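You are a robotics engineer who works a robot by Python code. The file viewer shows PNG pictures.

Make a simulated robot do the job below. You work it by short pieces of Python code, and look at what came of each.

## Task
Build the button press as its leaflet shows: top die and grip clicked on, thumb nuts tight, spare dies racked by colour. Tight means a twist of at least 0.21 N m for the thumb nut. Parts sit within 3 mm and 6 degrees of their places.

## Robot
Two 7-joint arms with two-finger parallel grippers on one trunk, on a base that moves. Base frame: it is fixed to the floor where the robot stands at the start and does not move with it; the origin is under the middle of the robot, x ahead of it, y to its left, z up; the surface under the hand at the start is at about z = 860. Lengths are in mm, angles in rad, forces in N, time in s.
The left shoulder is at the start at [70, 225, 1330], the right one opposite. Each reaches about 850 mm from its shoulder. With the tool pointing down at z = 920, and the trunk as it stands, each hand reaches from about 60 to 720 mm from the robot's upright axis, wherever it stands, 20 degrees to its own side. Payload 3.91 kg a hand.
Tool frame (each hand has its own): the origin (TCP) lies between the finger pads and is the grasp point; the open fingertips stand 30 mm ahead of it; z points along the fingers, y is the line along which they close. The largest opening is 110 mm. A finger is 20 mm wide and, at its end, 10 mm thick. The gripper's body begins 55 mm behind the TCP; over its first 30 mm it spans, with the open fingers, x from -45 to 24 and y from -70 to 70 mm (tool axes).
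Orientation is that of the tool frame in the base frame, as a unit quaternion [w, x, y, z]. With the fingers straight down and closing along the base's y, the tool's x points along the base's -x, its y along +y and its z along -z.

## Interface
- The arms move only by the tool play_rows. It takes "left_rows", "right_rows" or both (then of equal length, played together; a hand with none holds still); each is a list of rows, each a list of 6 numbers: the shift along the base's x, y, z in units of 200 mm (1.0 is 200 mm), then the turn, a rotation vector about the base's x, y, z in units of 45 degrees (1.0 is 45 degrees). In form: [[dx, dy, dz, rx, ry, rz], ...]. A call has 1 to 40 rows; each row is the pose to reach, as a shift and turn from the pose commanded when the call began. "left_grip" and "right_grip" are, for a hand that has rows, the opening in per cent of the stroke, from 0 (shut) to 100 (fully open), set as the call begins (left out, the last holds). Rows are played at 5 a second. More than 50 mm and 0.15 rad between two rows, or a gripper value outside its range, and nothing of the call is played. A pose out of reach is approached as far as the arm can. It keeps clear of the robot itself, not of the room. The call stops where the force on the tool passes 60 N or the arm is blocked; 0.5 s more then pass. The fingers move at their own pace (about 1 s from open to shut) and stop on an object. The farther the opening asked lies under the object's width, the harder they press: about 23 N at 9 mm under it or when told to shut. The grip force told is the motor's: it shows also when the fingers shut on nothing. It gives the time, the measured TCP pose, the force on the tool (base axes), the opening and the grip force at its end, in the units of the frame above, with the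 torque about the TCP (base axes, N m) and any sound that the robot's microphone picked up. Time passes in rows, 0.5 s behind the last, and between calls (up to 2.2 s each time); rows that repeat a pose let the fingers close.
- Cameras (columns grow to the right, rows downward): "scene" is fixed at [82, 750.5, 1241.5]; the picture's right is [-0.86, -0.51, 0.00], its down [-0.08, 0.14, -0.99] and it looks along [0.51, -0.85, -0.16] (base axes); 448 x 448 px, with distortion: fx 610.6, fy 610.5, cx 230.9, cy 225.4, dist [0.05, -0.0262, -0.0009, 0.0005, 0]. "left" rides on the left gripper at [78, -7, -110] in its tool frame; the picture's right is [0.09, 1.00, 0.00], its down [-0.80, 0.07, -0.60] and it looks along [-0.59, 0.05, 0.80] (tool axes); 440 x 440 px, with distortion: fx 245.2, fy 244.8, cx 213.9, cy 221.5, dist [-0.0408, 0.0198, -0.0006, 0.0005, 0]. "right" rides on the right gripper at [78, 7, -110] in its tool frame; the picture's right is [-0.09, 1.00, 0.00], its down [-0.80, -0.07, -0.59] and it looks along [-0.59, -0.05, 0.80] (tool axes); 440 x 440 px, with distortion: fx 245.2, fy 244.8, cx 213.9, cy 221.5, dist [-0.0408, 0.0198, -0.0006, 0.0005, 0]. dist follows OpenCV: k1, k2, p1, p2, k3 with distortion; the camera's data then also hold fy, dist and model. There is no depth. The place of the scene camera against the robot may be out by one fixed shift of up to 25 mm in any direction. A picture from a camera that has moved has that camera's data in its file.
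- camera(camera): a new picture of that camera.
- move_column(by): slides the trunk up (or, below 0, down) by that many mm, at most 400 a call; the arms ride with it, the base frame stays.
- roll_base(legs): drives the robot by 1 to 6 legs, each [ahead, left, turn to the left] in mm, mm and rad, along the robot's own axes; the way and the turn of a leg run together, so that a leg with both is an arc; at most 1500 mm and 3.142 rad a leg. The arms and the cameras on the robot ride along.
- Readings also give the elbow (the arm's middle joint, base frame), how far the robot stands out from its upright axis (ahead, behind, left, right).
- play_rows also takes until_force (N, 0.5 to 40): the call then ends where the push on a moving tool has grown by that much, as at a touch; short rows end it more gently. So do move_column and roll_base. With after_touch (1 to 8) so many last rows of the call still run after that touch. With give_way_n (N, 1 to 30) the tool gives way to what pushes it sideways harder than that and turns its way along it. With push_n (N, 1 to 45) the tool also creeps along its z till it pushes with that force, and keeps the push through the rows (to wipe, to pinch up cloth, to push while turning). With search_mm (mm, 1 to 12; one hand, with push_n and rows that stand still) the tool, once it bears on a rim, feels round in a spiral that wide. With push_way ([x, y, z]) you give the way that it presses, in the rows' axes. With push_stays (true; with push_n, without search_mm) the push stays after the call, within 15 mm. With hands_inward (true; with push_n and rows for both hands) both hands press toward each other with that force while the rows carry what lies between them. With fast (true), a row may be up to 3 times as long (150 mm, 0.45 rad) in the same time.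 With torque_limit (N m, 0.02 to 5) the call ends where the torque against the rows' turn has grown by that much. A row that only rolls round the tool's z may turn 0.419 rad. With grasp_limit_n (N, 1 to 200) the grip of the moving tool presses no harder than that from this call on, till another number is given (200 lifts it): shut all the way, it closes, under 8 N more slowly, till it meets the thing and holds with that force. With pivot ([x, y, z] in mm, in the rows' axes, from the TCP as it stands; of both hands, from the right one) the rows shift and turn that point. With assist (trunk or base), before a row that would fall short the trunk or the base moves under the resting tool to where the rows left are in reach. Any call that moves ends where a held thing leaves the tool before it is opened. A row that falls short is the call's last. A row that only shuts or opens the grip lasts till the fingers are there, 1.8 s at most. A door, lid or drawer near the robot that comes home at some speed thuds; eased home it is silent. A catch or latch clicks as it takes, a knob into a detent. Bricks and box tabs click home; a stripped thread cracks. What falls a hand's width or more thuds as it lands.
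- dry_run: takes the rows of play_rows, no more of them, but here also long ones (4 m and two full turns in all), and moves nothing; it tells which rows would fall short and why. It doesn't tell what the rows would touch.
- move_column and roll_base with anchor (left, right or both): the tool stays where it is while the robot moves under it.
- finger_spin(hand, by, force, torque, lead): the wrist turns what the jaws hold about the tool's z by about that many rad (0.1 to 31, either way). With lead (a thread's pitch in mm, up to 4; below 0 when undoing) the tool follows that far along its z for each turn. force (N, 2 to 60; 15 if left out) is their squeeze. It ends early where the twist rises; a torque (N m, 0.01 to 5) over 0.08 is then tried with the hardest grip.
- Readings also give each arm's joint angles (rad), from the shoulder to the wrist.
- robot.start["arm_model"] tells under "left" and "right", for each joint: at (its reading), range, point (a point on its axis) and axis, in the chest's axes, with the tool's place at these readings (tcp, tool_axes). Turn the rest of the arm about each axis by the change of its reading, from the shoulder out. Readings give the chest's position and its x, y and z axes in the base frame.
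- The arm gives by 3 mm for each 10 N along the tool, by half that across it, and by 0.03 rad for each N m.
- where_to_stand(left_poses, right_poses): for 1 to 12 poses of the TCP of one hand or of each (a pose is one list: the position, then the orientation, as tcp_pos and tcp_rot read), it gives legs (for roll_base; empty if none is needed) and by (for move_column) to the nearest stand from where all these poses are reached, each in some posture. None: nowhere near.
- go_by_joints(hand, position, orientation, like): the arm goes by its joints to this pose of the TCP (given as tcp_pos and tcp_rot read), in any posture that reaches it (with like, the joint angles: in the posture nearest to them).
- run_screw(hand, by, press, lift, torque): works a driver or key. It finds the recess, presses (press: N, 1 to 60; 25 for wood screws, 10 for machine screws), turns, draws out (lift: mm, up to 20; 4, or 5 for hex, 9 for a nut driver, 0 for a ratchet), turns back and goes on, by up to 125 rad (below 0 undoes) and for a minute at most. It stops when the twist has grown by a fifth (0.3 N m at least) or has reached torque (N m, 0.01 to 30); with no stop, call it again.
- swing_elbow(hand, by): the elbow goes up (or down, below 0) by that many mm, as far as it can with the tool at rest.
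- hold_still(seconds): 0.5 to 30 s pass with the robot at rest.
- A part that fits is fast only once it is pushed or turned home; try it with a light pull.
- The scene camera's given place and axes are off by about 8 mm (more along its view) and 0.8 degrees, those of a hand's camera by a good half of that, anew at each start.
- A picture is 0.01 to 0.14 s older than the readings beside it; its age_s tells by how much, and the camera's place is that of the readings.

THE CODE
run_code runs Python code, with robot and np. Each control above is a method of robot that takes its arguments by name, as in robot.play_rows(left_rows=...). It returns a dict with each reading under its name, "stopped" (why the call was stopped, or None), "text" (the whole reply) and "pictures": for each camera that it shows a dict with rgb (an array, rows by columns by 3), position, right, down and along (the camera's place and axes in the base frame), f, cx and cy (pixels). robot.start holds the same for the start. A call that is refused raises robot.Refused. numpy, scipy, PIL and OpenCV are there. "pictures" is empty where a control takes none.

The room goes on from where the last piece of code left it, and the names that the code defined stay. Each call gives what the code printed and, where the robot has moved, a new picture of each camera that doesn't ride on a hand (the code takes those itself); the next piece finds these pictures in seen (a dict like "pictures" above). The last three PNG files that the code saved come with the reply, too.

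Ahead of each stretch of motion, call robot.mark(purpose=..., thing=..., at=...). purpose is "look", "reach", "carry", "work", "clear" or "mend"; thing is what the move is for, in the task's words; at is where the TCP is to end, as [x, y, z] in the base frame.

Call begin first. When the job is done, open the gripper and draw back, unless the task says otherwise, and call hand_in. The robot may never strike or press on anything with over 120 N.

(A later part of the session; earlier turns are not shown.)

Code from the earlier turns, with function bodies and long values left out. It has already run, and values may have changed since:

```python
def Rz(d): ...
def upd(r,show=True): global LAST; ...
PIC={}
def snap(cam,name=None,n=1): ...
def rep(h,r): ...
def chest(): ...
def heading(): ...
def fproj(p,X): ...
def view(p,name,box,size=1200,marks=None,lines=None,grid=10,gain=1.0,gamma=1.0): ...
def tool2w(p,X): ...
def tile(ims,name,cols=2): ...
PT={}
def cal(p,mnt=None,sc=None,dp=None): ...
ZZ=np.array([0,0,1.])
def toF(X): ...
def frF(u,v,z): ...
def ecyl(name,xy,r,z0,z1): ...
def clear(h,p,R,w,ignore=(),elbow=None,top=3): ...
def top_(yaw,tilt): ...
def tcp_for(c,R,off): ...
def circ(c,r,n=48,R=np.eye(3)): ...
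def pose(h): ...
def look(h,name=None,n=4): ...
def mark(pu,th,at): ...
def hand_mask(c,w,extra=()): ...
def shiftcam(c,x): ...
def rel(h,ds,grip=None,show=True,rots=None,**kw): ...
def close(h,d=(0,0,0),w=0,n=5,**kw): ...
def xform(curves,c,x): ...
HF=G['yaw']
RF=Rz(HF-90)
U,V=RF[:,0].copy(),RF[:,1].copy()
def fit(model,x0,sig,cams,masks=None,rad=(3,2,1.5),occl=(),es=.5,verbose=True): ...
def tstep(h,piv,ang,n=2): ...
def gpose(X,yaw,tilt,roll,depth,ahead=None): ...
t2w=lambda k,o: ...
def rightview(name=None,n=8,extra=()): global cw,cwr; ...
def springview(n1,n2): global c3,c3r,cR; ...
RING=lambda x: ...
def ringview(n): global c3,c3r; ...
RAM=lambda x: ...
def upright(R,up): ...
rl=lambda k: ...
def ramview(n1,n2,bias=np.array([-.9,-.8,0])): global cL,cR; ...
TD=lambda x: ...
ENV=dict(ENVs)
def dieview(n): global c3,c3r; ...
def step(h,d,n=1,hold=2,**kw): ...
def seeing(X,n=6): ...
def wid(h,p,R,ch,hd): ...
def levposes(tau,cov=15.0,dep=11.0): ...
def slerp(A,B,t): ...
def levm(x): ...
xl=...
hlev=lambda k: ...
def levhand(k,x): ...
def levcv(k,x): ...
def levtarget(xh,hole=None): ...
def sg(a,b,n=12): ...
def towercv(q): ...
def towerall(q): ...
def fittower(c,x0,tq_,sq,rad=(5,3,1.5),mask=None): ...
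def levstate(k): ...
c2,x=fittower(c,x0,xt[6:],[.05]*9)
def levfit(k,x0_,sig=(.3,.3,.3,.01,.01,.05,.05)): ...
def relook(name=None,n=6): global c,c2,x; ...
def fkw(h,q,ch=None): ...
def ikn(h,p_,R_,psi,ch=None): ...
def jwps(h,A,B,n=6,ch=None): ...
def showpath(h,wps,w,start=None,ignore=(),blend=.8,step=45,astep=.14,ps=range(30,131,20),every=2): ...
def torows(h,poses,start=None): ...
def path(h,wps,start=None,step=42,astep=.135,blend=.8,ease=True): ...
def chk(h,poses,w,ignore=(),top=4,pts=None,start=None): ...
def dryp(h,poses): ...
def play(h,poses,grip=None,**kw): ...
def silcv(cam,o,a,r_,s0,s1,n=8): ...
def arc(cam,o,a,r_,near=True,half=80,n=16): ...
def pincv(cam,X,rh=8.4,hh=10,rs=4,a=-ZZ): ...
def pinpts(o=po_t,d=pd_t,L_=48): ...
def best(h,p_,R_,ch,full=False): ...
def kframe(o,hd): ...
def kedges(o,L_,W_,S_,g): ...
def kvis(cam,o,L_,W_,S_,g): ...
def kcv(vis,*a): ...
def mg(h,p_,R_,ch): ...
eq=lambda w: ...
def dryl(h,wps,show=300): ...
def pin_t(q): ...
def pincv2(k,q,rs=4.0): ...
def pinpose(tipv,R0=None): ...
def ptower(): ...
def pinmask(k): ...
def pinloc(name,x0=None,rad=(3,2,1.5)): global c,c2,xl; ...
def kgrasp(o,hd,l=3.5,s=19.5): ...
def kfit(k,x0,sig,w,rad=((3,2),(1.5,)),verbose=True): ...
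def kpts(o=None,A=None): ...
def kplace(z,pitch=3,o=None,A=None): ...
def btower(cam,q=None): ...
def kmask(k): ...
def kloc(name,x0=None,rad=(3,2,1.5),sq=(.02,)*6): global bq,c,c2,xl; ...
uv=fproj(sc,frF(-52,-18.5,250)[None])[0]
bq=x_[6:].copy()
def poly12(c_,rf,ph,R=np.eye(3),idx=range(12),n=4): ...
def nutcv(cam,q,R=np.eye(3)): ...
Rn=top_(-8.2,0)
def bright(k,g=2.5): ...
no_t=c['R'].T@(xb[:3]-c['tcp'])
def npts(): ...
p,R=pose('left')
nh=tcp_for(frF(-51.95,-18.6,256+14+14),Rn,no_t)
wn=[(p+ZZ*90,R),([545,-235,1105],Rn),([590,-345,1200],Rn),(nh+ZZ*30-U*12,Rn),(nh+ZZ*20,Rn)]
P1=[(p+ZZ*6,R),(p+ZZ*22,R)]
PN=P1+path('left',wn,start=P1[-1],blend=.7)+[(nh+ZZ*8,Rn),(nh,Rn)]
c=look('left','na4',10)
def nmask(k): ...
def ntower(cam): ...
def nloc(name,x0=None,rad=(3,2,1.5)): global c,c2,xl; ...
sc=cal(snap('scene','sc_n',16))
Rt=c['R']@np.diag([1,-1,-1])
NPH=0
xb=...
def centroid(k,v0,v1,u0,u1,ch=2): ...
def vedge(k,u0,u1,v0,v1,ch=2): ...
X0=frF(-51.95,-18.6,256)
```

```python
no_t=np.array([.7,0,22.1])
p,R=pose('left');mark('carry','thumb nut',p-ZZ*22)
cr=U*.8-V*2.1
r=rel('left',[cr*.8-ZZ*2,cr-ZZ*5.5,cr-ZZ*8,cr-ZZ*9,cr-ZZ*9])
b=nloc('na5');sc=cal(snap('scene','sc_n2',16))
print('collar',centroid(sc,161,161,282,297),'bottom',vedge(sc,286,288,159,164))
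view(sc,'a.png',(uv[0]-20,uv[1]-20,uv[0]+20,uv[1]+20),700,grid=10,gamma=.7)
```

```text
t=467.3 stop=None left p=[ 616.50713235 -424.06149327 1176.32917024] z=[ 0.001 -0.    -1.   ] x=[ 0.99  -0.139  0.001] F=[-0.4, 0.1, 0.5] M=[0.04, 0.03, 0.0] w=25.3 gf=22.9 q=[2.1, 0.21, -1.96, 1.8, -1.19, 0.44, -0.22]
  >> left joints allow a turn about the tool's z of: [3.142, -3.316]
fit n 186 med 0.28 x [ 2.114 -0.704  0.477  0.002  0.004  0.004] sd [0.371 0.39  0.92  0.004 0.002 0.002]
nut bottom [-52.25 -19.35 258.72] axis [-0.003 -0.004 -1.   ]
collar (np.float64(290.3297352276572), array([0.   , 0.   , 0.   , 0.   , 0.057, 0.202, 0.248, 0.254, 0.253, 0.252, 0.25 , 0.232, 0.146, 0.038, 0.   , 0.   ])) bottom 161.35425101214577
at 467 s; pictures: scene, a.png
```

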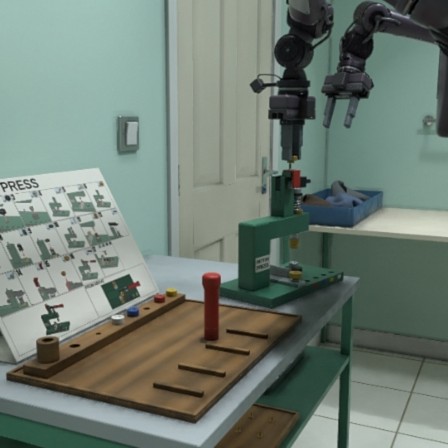

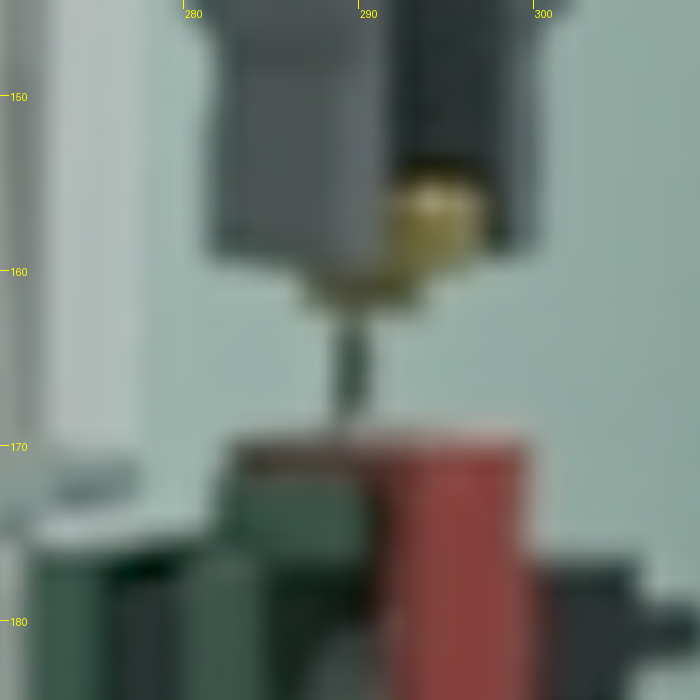

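```python
cr=U*.3+V*.9
r=rel('left',[cr-ZZ*z for z in(.5,1.8,3.2,5,7,9,11,13,15,17)],until_force=4)
b=nloc('na6');sc=cal(snap('scene','sc_n3',16))
tile([view(c,None,(160,130,260,230),900,grid=10,gamma=.7),view(sc,None,(uv[0]-20,uv[1]-20,uv[0]+20,uv[1]+20),900,grid=10,gamma=.7)],'a.png',2)
```

```text
t=469.8 stop=stopped in row 10 (left hand): the force on the tool changed by as much as was asked; the commanded pose now lies on the row's line, as far along as the tool got left p=[ 617.7924418  -424.54164258 1165.93798123] z=[ 0.002 -0.002 -1.   ] x=[ 0.99  -0.141  0.002] F=[1.2, -0.7, -2.3] M=[-0.02, 0.02, 0.0] w=25.3 gf=23.5 q=[2.07, 0.2, -1.97, 1.8, -1.18, 0.41, -0.22]
  >> left joints allow a turn about the tool's z of: [3.142, -3.316]
  >> stopped in row 10 (left hand): the force on the tool changed by as much as was asked; the commanded pose now lies on the row's line, as far along as the tool got
fit n 175 med 0.25 x [ 2.04  -1.689 -0.347  0.004  0.005  0.006] sd [0.353 0.327 0.837 0.004 0.002 0.002]
nut bottom [-51.39 -17.47 248.  ] axis [-0.001 -0.004 -1.   ]
at 470 s; pictures: scene, a.png
```

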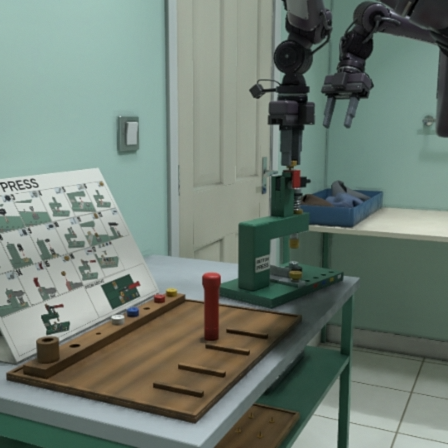

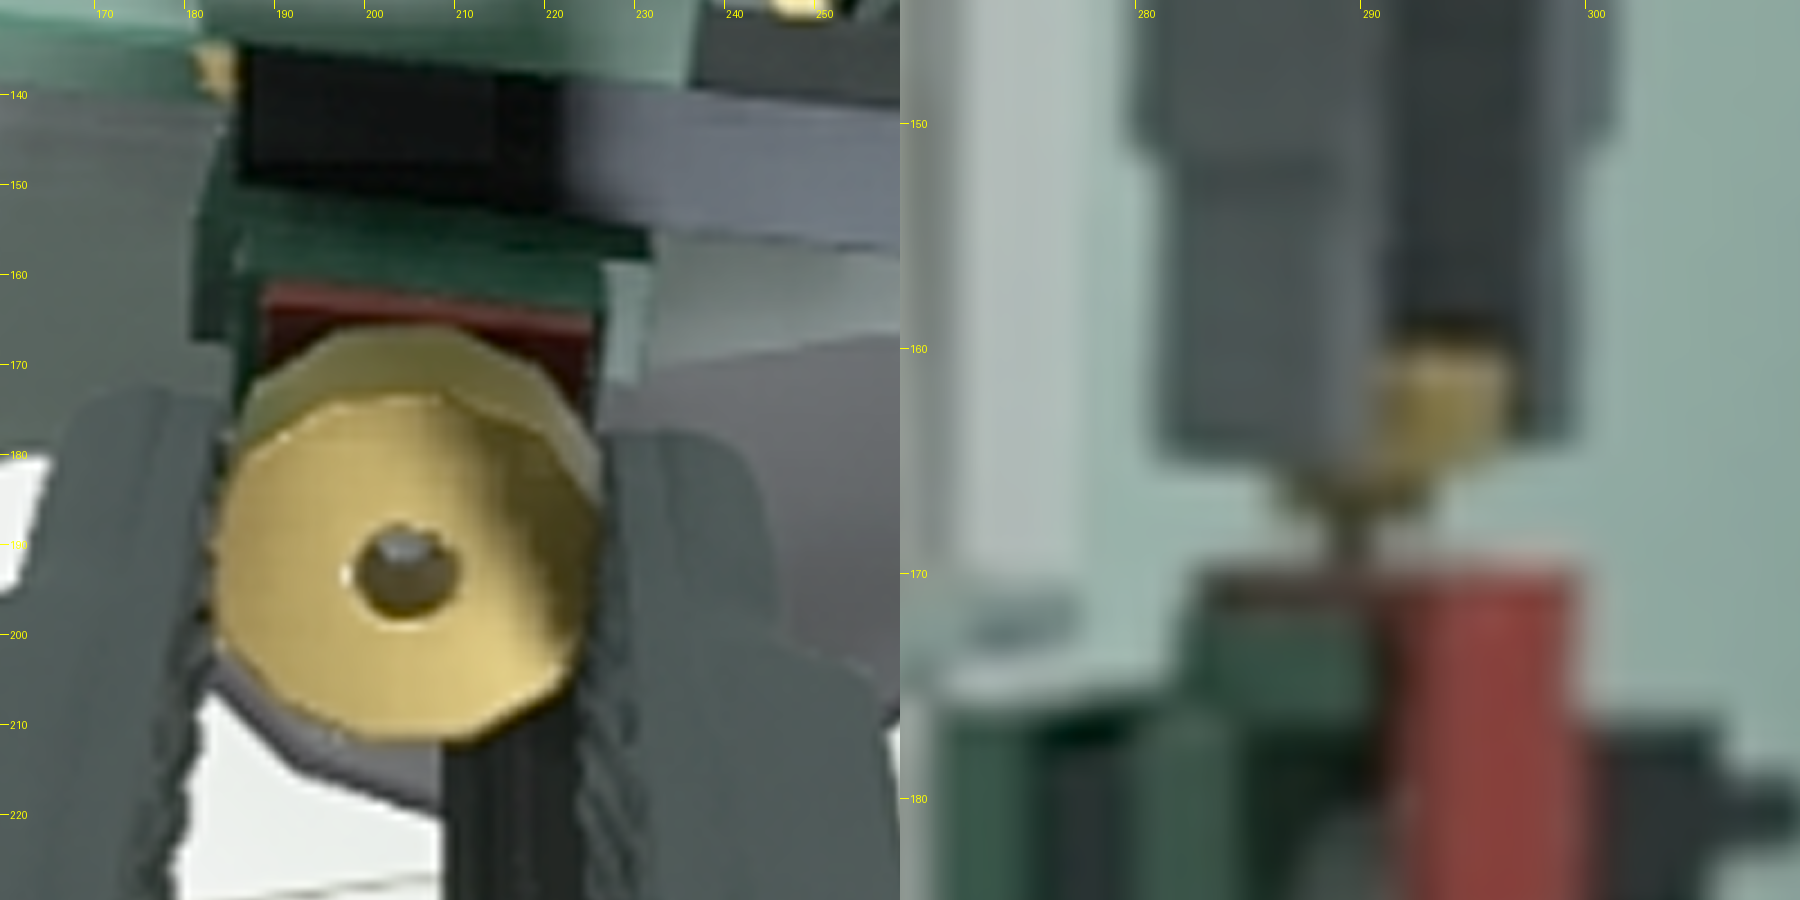

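```python
p,R=pose('left');mark('work','thumb nut',p-ZZ*5)
r=robot.finger_spin(hand='left',by=31,force=12,torque=0.29,lead=1.0);upd(r,False);rep('left',r)
c=look('left','na7',8);sc=cal(snap('scene','sc_n4',16))
tile([view(c,None,(140,110,280,250),900,grid=10,gamma=.7),view(sc,None,(uv[0]-20,uv[1]-20,uv[0]+20,uv[1]+20),900,grid=10,gamma=.7)],'a.png',2)
```

```text
t=528.3 stop=None left p=[ 619.94020647 -424.67072901 1162.47296234] z=[ 0.    -0.009 -1.   ] x=[-0.979 -0.202  0.002] F=[0.3, -0.3, 0.2] M=[0.02, -0.01, -0.02] w=40.6 gf=0.0 q=[2.11, 0.19, -2.03, 1.8, -1.1, 0.44, -3.0]
  >> fingers rolled: 18.5
  >> strokes: 7
at 528 s; pictures: scene, a.png
```

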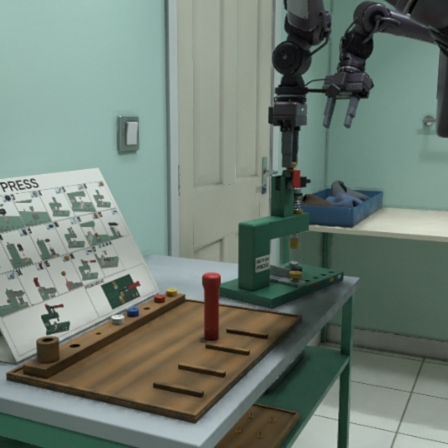

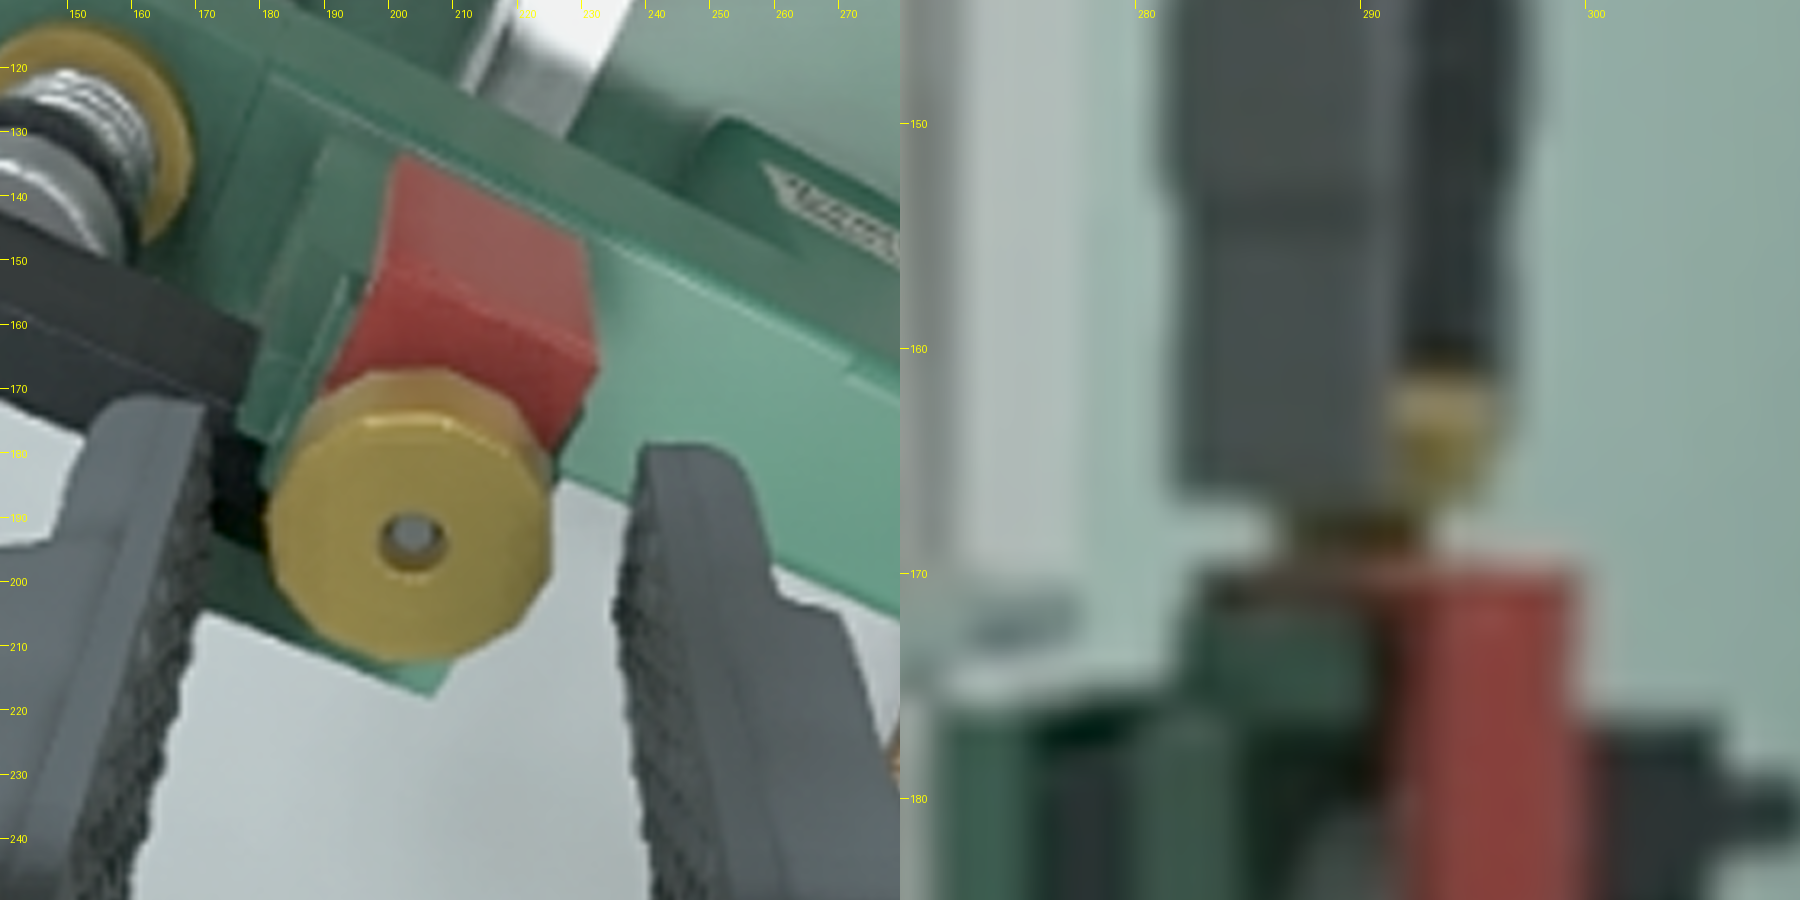

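```python
r=robot.finger_spin(hand='left',by=16,force=12,torque=0.29,lead=1.0);upd(r,False);rep('left',r)
c=look('left','na8',8);sc=cal(snap('scene','sc_n5',16))
tile([view(c,None,(140,110,280,250),900,grid=10,gamma=.7),view(sc,None,(uv[0]-20,uv[1]-20,uv[0]+20,uv[1]+20),900,grid=10,gamma=.7)],'a.png',2)
```

```text
t=572.4 stop=the twist at the wrist rose to the torque asked for left p=[ 619.45684675 -424.09935243 1161.61770789] z=[-0.003 -0.005 -1.   ] x=[ 0.943 -0.333 -0.001] F=[-0.1, -0.2, 0.4] M=[-0.02, 0.03, -0.01] w=40.1 gf=0.0 q=[1.83, 0.26, -1.71, 1.74, -1.45, 0.24, -0.52]
  >> fingers rolled: 6.824
  >> strokes: 5
  >> stopped: the twist at the wrist rose to the torque asked for
at 572 s; pictures: scene, a.png
```

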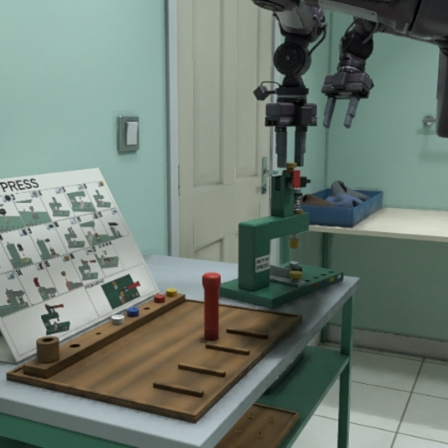

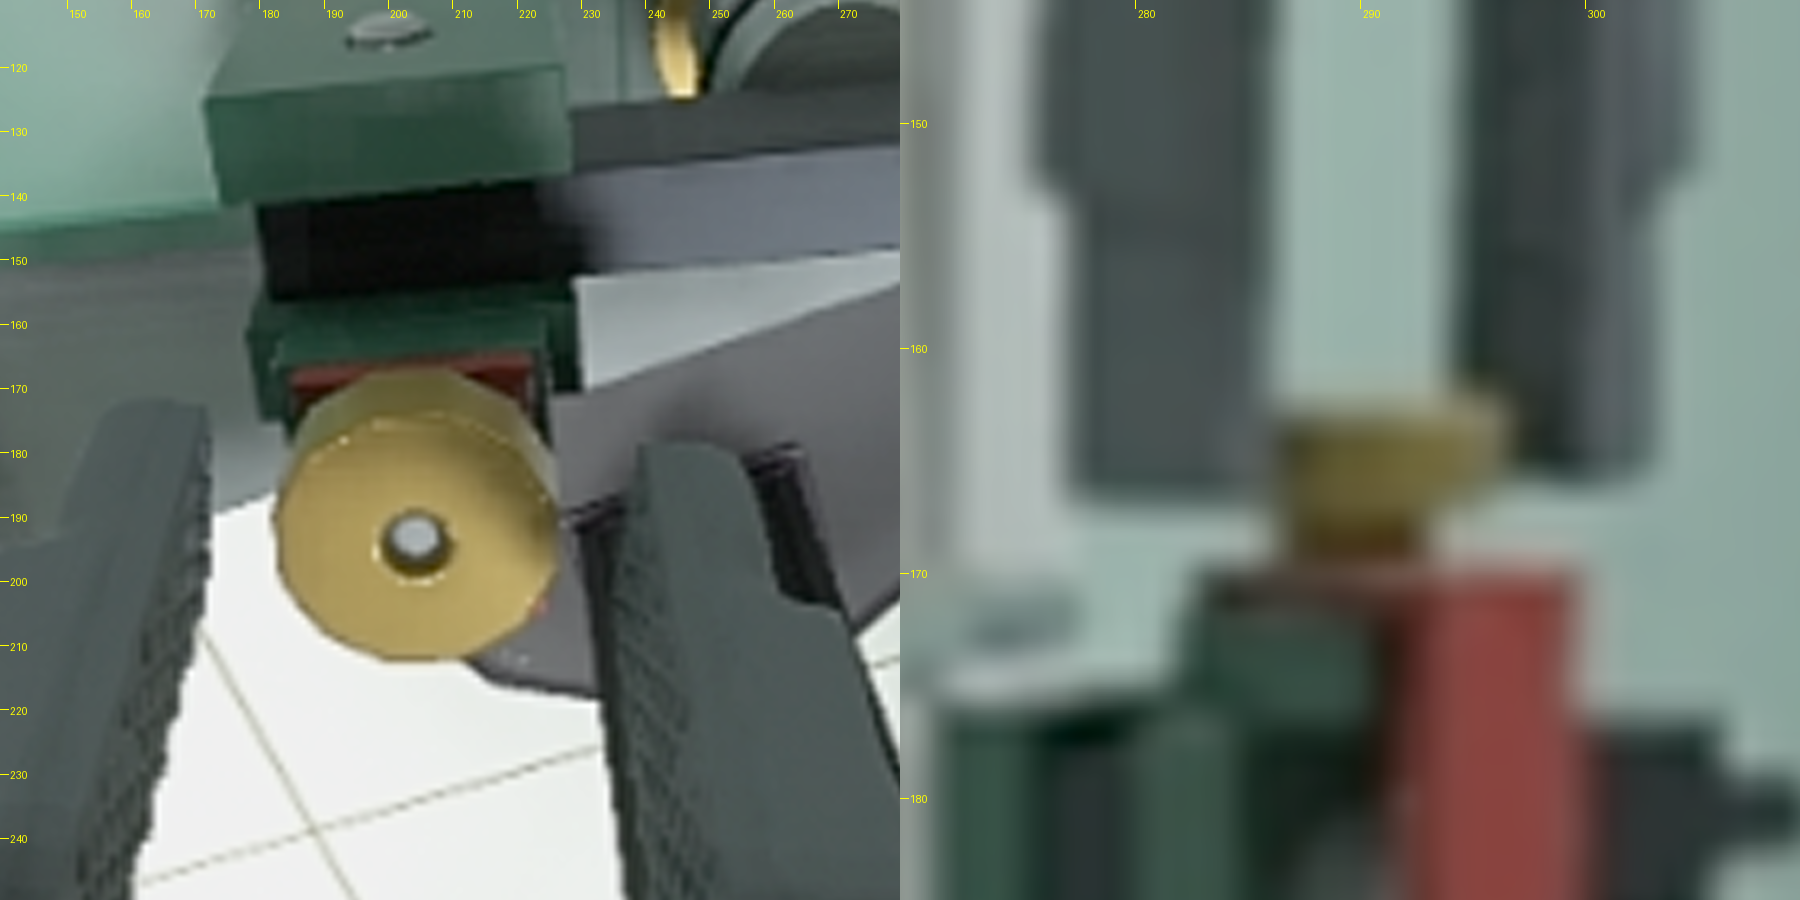

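```python
p,R=pose('left');mark('work','thumb nut',p)
r=close('left',(0,0,0),0,5,grasp_limit_n=200)
tw=tstep('left',np.zeros(3),-2.0)
```

```text
t=574.2 stop=None left p=[ 619.43086102 -425.12298153 1162.76932889] z=[-0.    -0.012 -1.   ] x=[ 0.943 -0.334  0.004] F=[-2.1, -2.1, 0.0] M=[0.06, -0.04, 0.0] w=25.1 gf=22.6 q=[1.83, 0.27, -1.71, 1.74, -1.44, 0.23, -0.52]
  >> left joints allow a turn about the tool's z of: [2.618, -3.491]
t 575.5 None hd -101.0 F [1.1, -0.4, -0.5] M [-0.08, 0.03, 0.23] w 25.1 twist 0.230
at 576 s; pictures: scene
```

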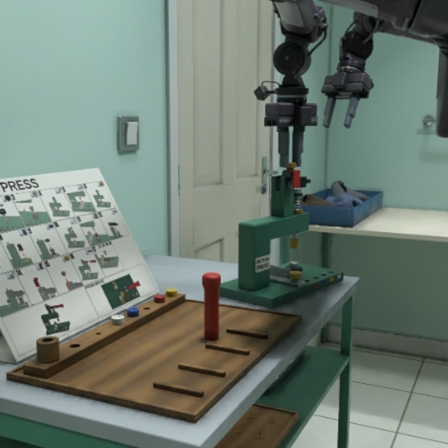

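```python
tw=tstep('left',np.zeros(3),-1.0,n=1)
print(ENV['grip'],seeing(np.array([[593.4,-70.5,975],[593.4,-70.5,868]]),8))
GX=np.array([593.4,-70.5,975.2]);ims=[]
for d_,k in seeing(np.array([GX,GX-ZZ*108]),6):
    cc=cal(PIC[k]);uv2=fproj(cc,np.array([GX,GX-ZZ*109]));ct=uv2.mean(0);hw=max(np.ptp(uv2,axis=0))*.6+25
    ims.append(view(cc,None,(ct[0]-hw,ct[1]-hw,ct[0]+hw,ct[1]+hw),620,grid=20,gamma=.8))
tile(ims,'a.png',3)
```

```text
t 576.2 None hd -109.4 F [0.6, -0.8, 0.5] M [0.01, 0.03, 0.29] w 25.1 twist 0.290
('c', array([593.38539133, -70.51217056, 920.35116595]), 15, np.float64(54.85116594744983)) [(168, 'L57'), (168, 'g_tdie'), (171, 'L56'), (188, 'L21'), (213, 'L55'), (388, 'L2'), (589, 'R0'), (610, 'L1')]
at 576 s; pictures: scene, a.png
```

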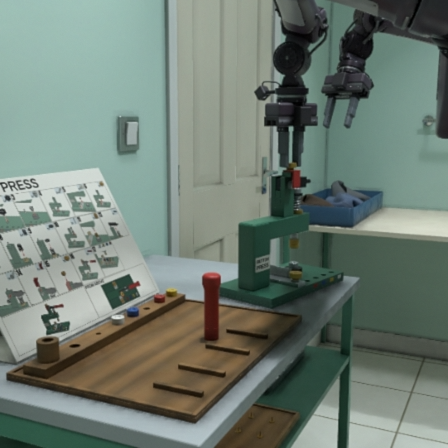

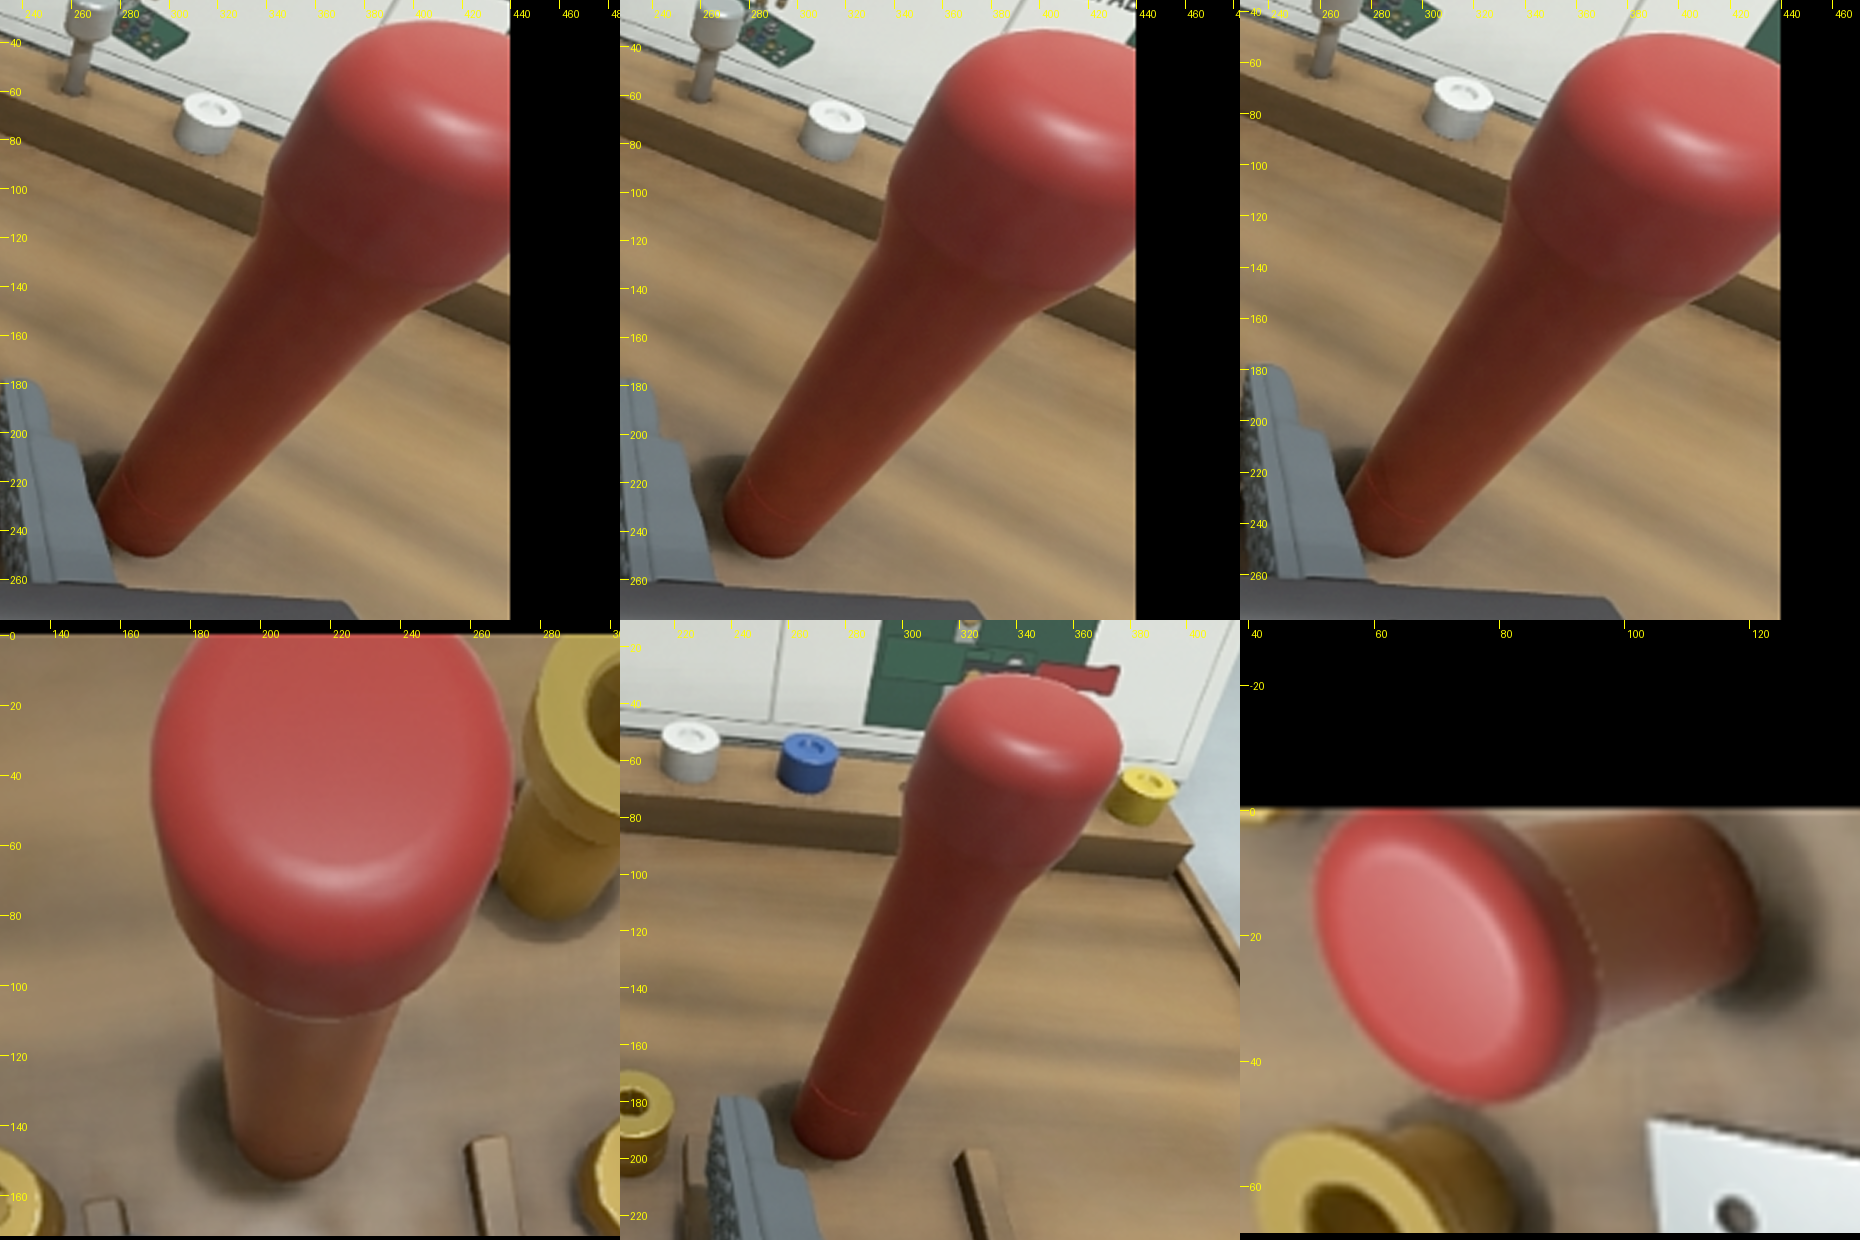

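```python
ecyl('nutT',frF(-51.95,-18.6,0),14,frF(0,0,241)[2],frF(0,0,256)[2])
GB=np.array([593.4,-70.5,866.]);gs=62
def gplace(mouth,phi,t=90,dep=8,zc=210.5):
    n=np.sin(np.radians(phi))*V-np.cos(np.radians(phi))*ZZ;tr=np.radians(t);z=np.sin(tr)*n-np.cos(tr)*U;x=np.sin(tr)*U+np.cos(tr)*n
    R_=np.c_[x,np.cross(z,x),z];return frF(mouth+gs,0,zc)-z*dep,R_
for t in(90,80):
    for hd in(-10,10,30,50,70):
        R_=top_(hd,t);p_=GB+ZZ*gs-R_[:,2]*8;print('pick',t,hd,best('left',p_,R_,None,True),'|',best('left',p_-R_[:,2]*50,R_,None),clear('left',p_,R_,40,('grip',),top=1))
    for phi in(0,20,40,60): print('place',t,phi,best('left',*gplace(66,phi,t),None,True),'|',best('left',*gplace(34.5,phi,t),None,True))
print(pose('right'),toF(pose('right')[0]))
```

```text
pick 90 -10 0..20 50..130 m0.77 [-0.4, 0.8, -0.5, 1.4, 0.7, 0.6, -2.2] | 20..30 60..130 m0.61 [0.7, 0.6, -2.2] [(11.0, 'body', 'slat')]
pick 90 10 -10..0 30..110 m0.63 [-0.4, 0.6, -0.5, 1.5, 0.8, 0.3, -2.4] | 0..10 40..110 m0.55 [0.9, 0.4, -2.4] [(17.0, 'body', 'tray')]
pick 90 30 10..70 m0.45 [-0.4, 0.4, -0.5, 1.5, 1.0, 0.2, -2.5] | 10..60 m0.36 [1.0, 0.3, -2.6] [(17.0, 'body', 'tray')]
pick 90 50 -10..20 130..130 m0.07 [1.1, 0.6, -2.5, 1.5, -0.0, -1.9, -0.3] | -20..0 m0.21 [1.1, 0.3, -2.8] [(17.0, 'body', 'tray')]
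pick 90 70 -20..-20 m0.09 [-0.0, -0.2, -0.2, 1.1, 1.4, 0.3, -2.8] | - [(14.9, 'wrist', 'tray')]
place 90 0 - | 120..140 m0.12 [1.8, -0.3, -1.9, 1.3, -1.2, 0.4, -1.8]
place 90 20 10..30 110..130 m0.11 [1.8, -0.3, -1.8, 1.5, -1.3, -0.1, -1.6] | 0..30 110..150 m0.21 [1.8, -0.2, -1.8, 1.6, -1.3, -0.2, -1.6]
place 90 40 30..50 120..120 m0.36 [0.7, -0.0, -1.4, 1.8, 0.3, -1.6, 2.5] | 40..50 110..140 m0.37 [0.7, 0.1, -1.4, 1.9, 0.4, -1.6, 2.4]
place 90 60 -20..0 70..70 m0.39 [1.0, -0.0, -1.7, 1.8, -0.6, -1.6, -2.6] | -20..10 m0.18 [-0.0, -0.2, -1.2, 1.8, 1.2, -0.6, 1.1]
pick 80 -10 -10..10 50..150 m0.75 [-0.4, 1.0, -0.6, 1.6, 0.6, 0.3, -2.2] | 10..10 60..150 m0.57 [0.9, 0.3, -2.1] [(22.6, 'body', 'slat')]
pick 80 10 -10..-10 30..120 m0.66 [-0.4, 0.8, -0.6, 1.6, 0.8, 0.1, -2.3] | 40..120 m0.56 [0.9, 0.1, -2.4] [(28.6, 'body', 'tray')]
pick 80 30 20..80 150..150 m0.46 [-0.4, 0.6, -0.6, 1.6, 1.0, -0.1, -2.5] | 10..70 m0.34 [1.0, -0.0, -2.7] [(28.6, 'body', 'tray')]
pick 80 50 0..30 110..120 m0.18 [1.1, 0.7, -2.2, 1.6, -0.5, -1.8, -0.1] | -10..10 110..120 m0.05 [-0.3, -2.0, -0.2] [(28.6, 'body', 'tray')]
pick 80 70 -20..-10 100..100 m0.06 [0.9, 0.7, -2.0, 1.5, 0.1, -1.9, -0.7] | - [(28.6, 'body', 'tray')]
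place 80 0 - | -
place 80 20 20..30 m0.05 [0.7, -0.3, -1.3, 1.5, 0.5, -2.0, 2.1] | 20..20 m0.05 [0.5, -0.2, -1.0, 1.6, -0.1, -2.0, 2.5]
place 80 40 30..60 m0.19 [0.8, -0.1, -1.6, 1.6, 0.6, -1.8, 2.4] | 20..20 40..60 m0.19 [0.8, -0.0, -1.6, 1.7, 0.5, -1.8, 2.4]
place 80 60 50..60 80..90 m0.21 [0.9, -0.1, -1.6, 1.6, -0.8, -1.8, -2.5] | 50..60 80..90 m0.23 [1.2, -0.1, -2.0, 1.8, 0.7, -1.8, 2.8]
(array([ 622.52665151, -710.49744605, 1240.77132037]), array([[-0.14816485, -0.98738076,  0.05591432],
       [-0.89792727,  0.15800507,  0.41080534],
       [-0.41445603,  0.01065992, -0.9100069 ]])) [229.21527598  29.34692752 359.1411814 ]
at 576 s; pictures: none, as the robot has not moved
```

```python
ch1=chest();LY=Rz(heading())@[0,1,0];print(ch1)
DIES={'red':(-28,PT['red']),'blue':(6,PT['blue']),'yellow':(40,PT['yellow']),'white':(74,PT['white'])}
for dy in(-100,-150,-200):
    ch=ch1+LY*dy;print('---',dy)
    for phi in(0,15,30): print('place',phi,best('left',*gplace(66,phi),ch,True),'|',best('left',*gplace(34.5,phi),ch,True))
    for k in('white','yellow'):
        u_,X=DIES[k]
        print(k,[(hd,mg('left',*gpose(X,hd,30,180,8),ch)) for hd in(0,20,40)],[(hd,mg('left',*gpose(frF(u_,-53.8,12),hd,30,180,8),ch)) for hd in(-30,-9,10)])
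for k in DIES:
    for tl in(20,30,40):
        u_,X=DIES[k];p_,R_=gpose(frF(u_,-53.8,12),HF,tl,180,8);print(k,tl,clear('left',p_,R_,32,top=3), clear('left',p_+ZZ*40,R_,32,top=1))
```

```text
[ 193.7 -465.7 1378.8]
--- -100
place 0 120..150 m0.34 [1.9, -0.1, -2.0, 1.6, -1.1, 0.3, -1.7] | 110..150 m0.37 [2.1, -0.0, -2.1, 1.7, -0.9, 0.4, -1.6]
place 15 10..10 110..150 m0.37 [2.0, -0.0, -2.0, 1.8, -1.1, 0.0, -1.5] | 10..10 110..150 m0.42 [2.0, 0.1, -2.0, 1.9, -1.1, -0.0, -1.6]
place 30 10..50 110..150 m0.34 [1.9, -0.1, -2.0, 2.0, -1.1, -0.3, -1.4] | 0..50 110..150 m0.39 [2.0, 0.0, -2.0, 2.0, -1.1, -0.4, -1.4]
white [(0, 0.92), (20, 0.93), (40, 0.91)] [(-30, 0.57), (-9, 0.64), (10, 0.55)]
yellow [(0, 0.91), (20, 0.9), (40, 0.88)] [(-30, 0.53), (-9, 0.57), (10, 0.61)]
--- -150
place 0 110..150 m0.41 [2.1, 0.0, -2.2, 1.8, -0.9, 0.4, -1.6] | 110..150 m0.39 [2.0, 0.2, -2.1, 1.8, -1.1, 0.3, -1.8]
place 15 110..150 m0.43 [2.0, 0.1, -2.0, 2.0, -1.0, -0.0, -1.6] | 110..150 m0.45 [2.0, 0.2, -2.1, 2.0, -1.0, -0.0, -1.6]
place 30 -10..50 110..150 m0.40 [2.1, 0.0, -2.2, 2.1, -0.9, -0.3, -1.4] | -10..50 110..150 m0.35 [2.0, 0.2, -2.1, 2.2, -1.0, -0.4, -1.5]
white [(0, 0.78), (20, 0.91), (40, 0.91)] [(-30, 0.49), (-9, 0.53), (10, 0.6)]
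yellow [(0, 0.9), (20, 0.85), (40, 0.94)] [(-30, 0.48), (-9, 0.48), (10, 0.54)]
--- -200
place 0 110..150 m0.40 [2.0, 0.2, -2.1, 1.9, -1.1, 0.3, -1.8] | 110..150 m0.41 [2.0, 0.3, -2.1, 1.9, -1.1, 0.3, -1.8]
place 15 110..150 m0.43 [2.0, 0.3, -2.1, 2.1, -1.0, -0.1, -1.6] | 110..150 m0.39 [2.1, 0.4, -2.2, 2.1, -1.0, -0.1, -1.7]
place 30 -20..50 110..150 m0.30 [1.9, 0.3, -2.0, 2.2, -1.2, -0.5, -1.6] | -20..0 30..40 100..150 m0.26 [1.9, 0.5, -2.0, 2.3, -1.1, -0.5, -1.7]
white [(0, 0.5), (20, 0.68), (40, 0.74)] [(-30, 0.44), (-9, 0.44), (10, 0.51)]
yellow [(0, 0.94), (20, 0.88), (40, 0.93)] [(-30, 0.45), (-9, 0.42), (10, 0.48)]
red 20 [(-9.6, 'cam', 'tower'), (3.1, 'finger', 'nutF'), (4.0, 'cam', 'earF')] [(-4.9, 'cam', 'earF')]
red 30 [(4.0, 'finger', 'base'), (4.2, 'finger', 'nutF'), (5.4, 'finger', 'fence')] [(2.7, 'cam', 'keepL')]
red 40 [(4.0, 'finger', 'base'), (5.4, 'finger', 'fence'), (5.7, 'finger', 'nutF')] [(19.1, 'finger', 'nutF')]
blue 20 [(-4.1, 'cam', 'ramH'), (-1.5, 'cam', 'springP'), (-0.9, 'cam', 'ringP')] [(2.7, 'cam', 'lever')]
blue 30 [(4.0, 'finger', 'base'), (22.7, 'finger', 'holder'), (24.2, 'cam', 'ringP')] [(25.7, 'cam', 'shelf')]
blue 40 [(4.0, 'finger', 'base'), (24.6, 'finger', 'holder'), (25.6, 'finger', 'table')] [(34.8, 'finger', 'tdieP')]
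yellow 20 [(4.0, 'finger', 'base'), (5.2, 'cam', 'ringP'), (7.3, 'cam', 'ramH')] [(2.7, 'cam', 'lever')]
yellow 30 [(4.0, 'finger', 'base'), (23.8, 'finger', 'holder'), (25.6, 'finger', 'table')] [(34.2, 'cam', 'lever')]
yellow 40 [(4.0, 'finger', 'base'), (25.6, 'finger', 'table'), (25.7, 'finger', 'holder')] [(35.8, 'finger', 'tdieP')]
white 20 [(4.0, 'finger', 'base'), (15.9, 'cam', 'stub'), (21.1, 'cam', 'lever')] [(5.9, 'cam', 'stub')]
white 30 [(4.0, 'finger', 'base'), (25.6, 'finger', 'table'), (36.0, 'cam', 'stub')] [(36.9, 'cam', 'stub')]
white 40 [(4.0, 'finger', 'base'), (25.6, 'finger', 'table'), (44.8, 'finger', 'holder')] [(44.0, 'finger', 'base')]
at 576 s; pictures: none, as the robot has not moved
```

```python
gs=66;Rg=top_(5,88);gp=GB+ZZ*gs-Rg[:,2]*8
p,R=pose('left')
wg=[(p+ZZ*38,R),([630,-335,1190],top_(-15,15)),([655,-220,1125],top_(-8,45)),([625,-115,1052],top_(0,75)),(gp+ZZ*78+[3,-3,0],Rg),(gp+ZZ*52,Rg)]
P1=[(p+ZZ*6,R),(p+ZZ*19,R)]
showpath('left',wg,56,start=P1[-1],every=3)
PG=P1+path('left',wg,start=P1[-1],blend=.6)+[(gp+ZZ*25,Rg),(gp+ZZ*8,Rg),(gp,Rg)]
chk('left',PG[2:],56,start=PG[1],top=5);dryp('left',PG)
```

```text
[ 622. -401. 1196.] 120..150  [] [(28.2, 'finger', 'nutT')]
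[ 639. -295. 1167.] 100..140  [(110, -1.2, -0.2, -0.5, 206)] [(77.7, 'finger', 'nutT')]
[ 651. -209. 1117.] -20..100  [(50, -1.0, -0.9, -1.7, 227), (70, -0.8, -0.8, -1.5, 228), (90, -0.6, -0.7, -1.3, 226), (110, -0.4, -0.7, -1.1, 224)] [(85.0, 'finger', 'arm')]
[ 629. -130. 1063.] 10..110  [(50, 0.0, -0.3, -2.6, 167), (70, 0.3, -0.3, -2.4, 166), (90, 0.6, -0.4, -2.2, 165), (110, 0.8, -0.5, -2.0, 163)] [(71.9, 'body', 'grip')]
[585. -71. 984.] -10..-10 40..120  [(50, 0.1, 0.3, -2.7, 103), (70, 0.6, 0.3, -2.5, 100), (90, 0.9, 0.1, -2.3, 98), (110, 1.2, -0.0, -2.1, 97)] [(13.0, 'finger', 'grip')]
18 clear [(12.5, 'finger', 'grip', [586.0, -72.0, 990.0]), (22.2, 'finger', 'nutT', [620.0, -424.0, 1186.0]), (23.2, 'body', 'slat', [585.0, -71.0, 932.0]), (23.2, 'body', 'tray', [585.0, -71.0, 932.0]), (28.1, 'finger', 'st3', [623.0, -398.0, 1195.0])]
every row is in reach
at 576 s; pictures: scene
```

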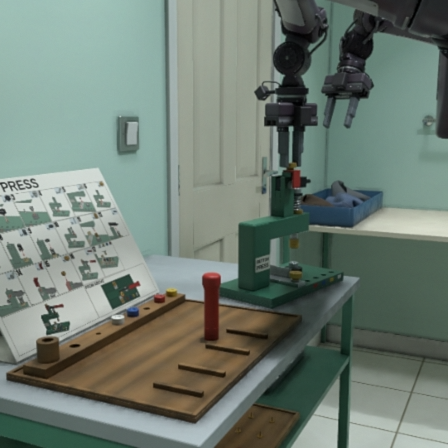

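```python
mark('clear','thumb nut',p+ZZ*38)
r=rel('left',[(0,0,0)]*4,grip=42)
c=look('left','na9',6)
p,R=pose('left');P1=[(p+ZZ*6,R),(p+ZZ*19,R)];wg[0]=(p+ZZ*38,R);wg[3]=([625,-110,1058],top_(0,75));wg[4]=(gp+ZZ*88+[3,-2,0],Rg)
PG=P1+path('left',wg,start=P1[-1],blend=.6)+[(gp+ZZ*25,Rg),(gp+ZZ*8,Rg),(gp,Rg)]
if r['left_gripper_width']>35 and dryp('left',PG):
    mark('reach','grip',gp);r=play('left',PG,grip=62)
    cG=look('left','gr1',8)
    def gripcv(cam,B,a=ZZ,rs=12,rk=15,s0=6,s1=82): return silcv(cam,B,a,rs,s0,s1,30)+silcv(cam,B,a,rk,93,101,6)+[arc(cam,B+a*109.2,a,rk-2,False,50,10),arc(cam,B,a,rs,True,60,12)]
    tile([view(c,None,(140,110,280,250),900,grid=10,gamma=.7),view(cG,None,(90,60,330,300),900,grid=20,gamma=.8,lines=[fproj(cG,q) for q in gripcv(cG['position'],GB)])],'a.png',2)
```

```text
t=577.6 stop=None left p=[ 618.34393862 -425.01588202 1163.14849863] z=[-0.005 -0.009 -1.   ] x=[ 0.923 -0.386 -0.001] F=[0.3, 0.0, 0.5] M=[0.0, 0.05, -0.03] w=42.2 gf=0.1 q=[1.92, 0.25, -1.8, 1.76, -1.36, 0.3, -0.55]
  >> left joints allow a turn about the tool's z of: [2.967, -3.491]
every row is in reach
t=582.1 stop=None left p=[583.94968563 -70.49592443 931.51376468] z=[ 0.995  0.091 -0.031] x=[0.031 0.001 1.   ] F=[-0.4, -1.1, 0.8] M=[-0.02, 0.0, -0.02] w=62.3 gf=0.0 q=[0.27, 0.98, -1.66, 1.4, 1.4, -0.14, -1.97]
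  >> left joints allow a turn about the tool's z of: [1.047, -6.283]
at 582 s; pictures: scene, a.png
```

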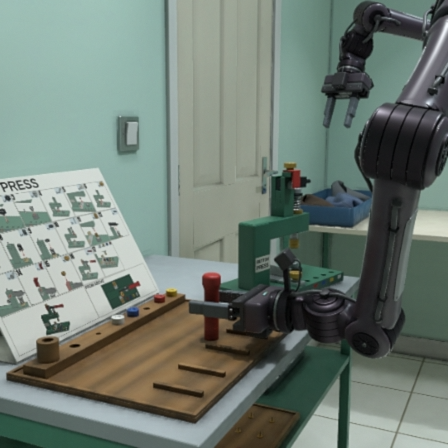

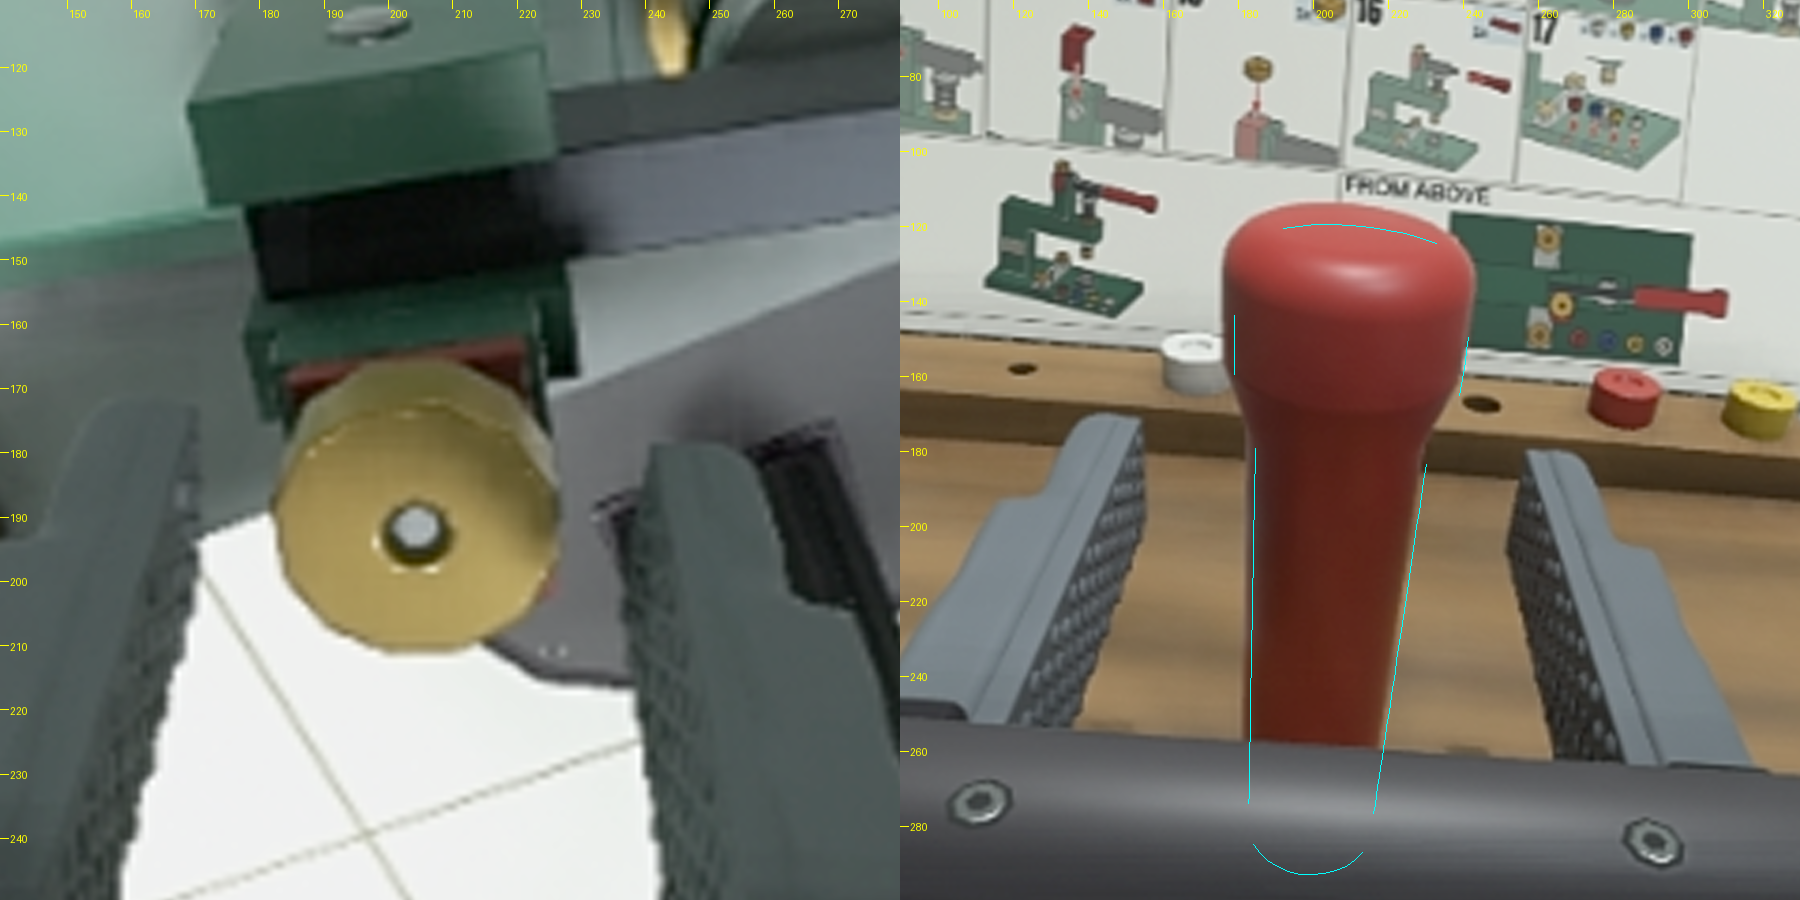

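```python
def gcv(cam,q,a=ZZ): 
    B=q[:3];return silcv(cam,B,a,q[3],26,80,30)+silcv(cam,B,a,q[4],93,102,6)
xg=fit(lambda q:gcv(cG['position'],q),np.r_[GB+[-1.5,.7,1.5],12,15.3],[2,2,.1,.1,.5],[cG],[hand_mask(cG,62)],rad=(4,2,1.5))
gt=cG['R'].T@(xg[:3]+ZZ*gs-cG['tcp']);print(gt)
p,R=pose('left')
r=rel('left',[R[:,1]*gt[1]]*7,grip=0)
cG=look('left','gr2',8);sc=cal(snap('scene','sc_g',16))
xg=fit(lambda q:gcv(cG['position'],q),xg,[2,2,.1,.1,.5],[cG],[hand_mask(cG,22)],rad=(3,2,1.5))
print(cG['R'].T@(xg[:3]+ZZ*gs-cG['tcp']))
uv2=fproj(sc,(GB+ZZ*55)[None])[0]
tile([view(cG,None,(120,100,300,280),900,grid=20,gamma=.8,lines=[fproj(cG,q) for q in gcv(cG['position'],xg)]),view(sc,None,(uv2[0]-40,uv2[1]-40,uv2[0]+40,uv2[1]+40),900,grid=10,gamma=.8)],'a.png',2)
```

```text
fit n 70 med 0.13 x [592.609 -69.531 867.5    11.977  15.416] sd [1.003 0.106 0.1   0.09  0.197]
[ 2.24589003 -0.31793247  8.50826902]
t=585.0 stop=None left p=[585.90825244 -71.30933992 931.35928952] z=[ 0.995  0.093 -0.032] x=[ 0.032 -0.001  0.999] F=[0.0, 1.2, 0.7] M=[0.02, 0.0, 0.02] w=24.2 gf=22.7 q=[0.24, 0.98, -1.62, 1.4, 1.38, -0.13, -1.98]
  >> left joints allow a turn about the tool's z of: [1.047, -6.283]
fit n 12 med 0.16 x [592.853 -70.96  867.5    11.977  15.353] sd [1.767 0.205 0.1   0.1   0.266]
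[2.59570893 0.21082396 6.46989819]
at 585 s; pictures: scene, a.png
```

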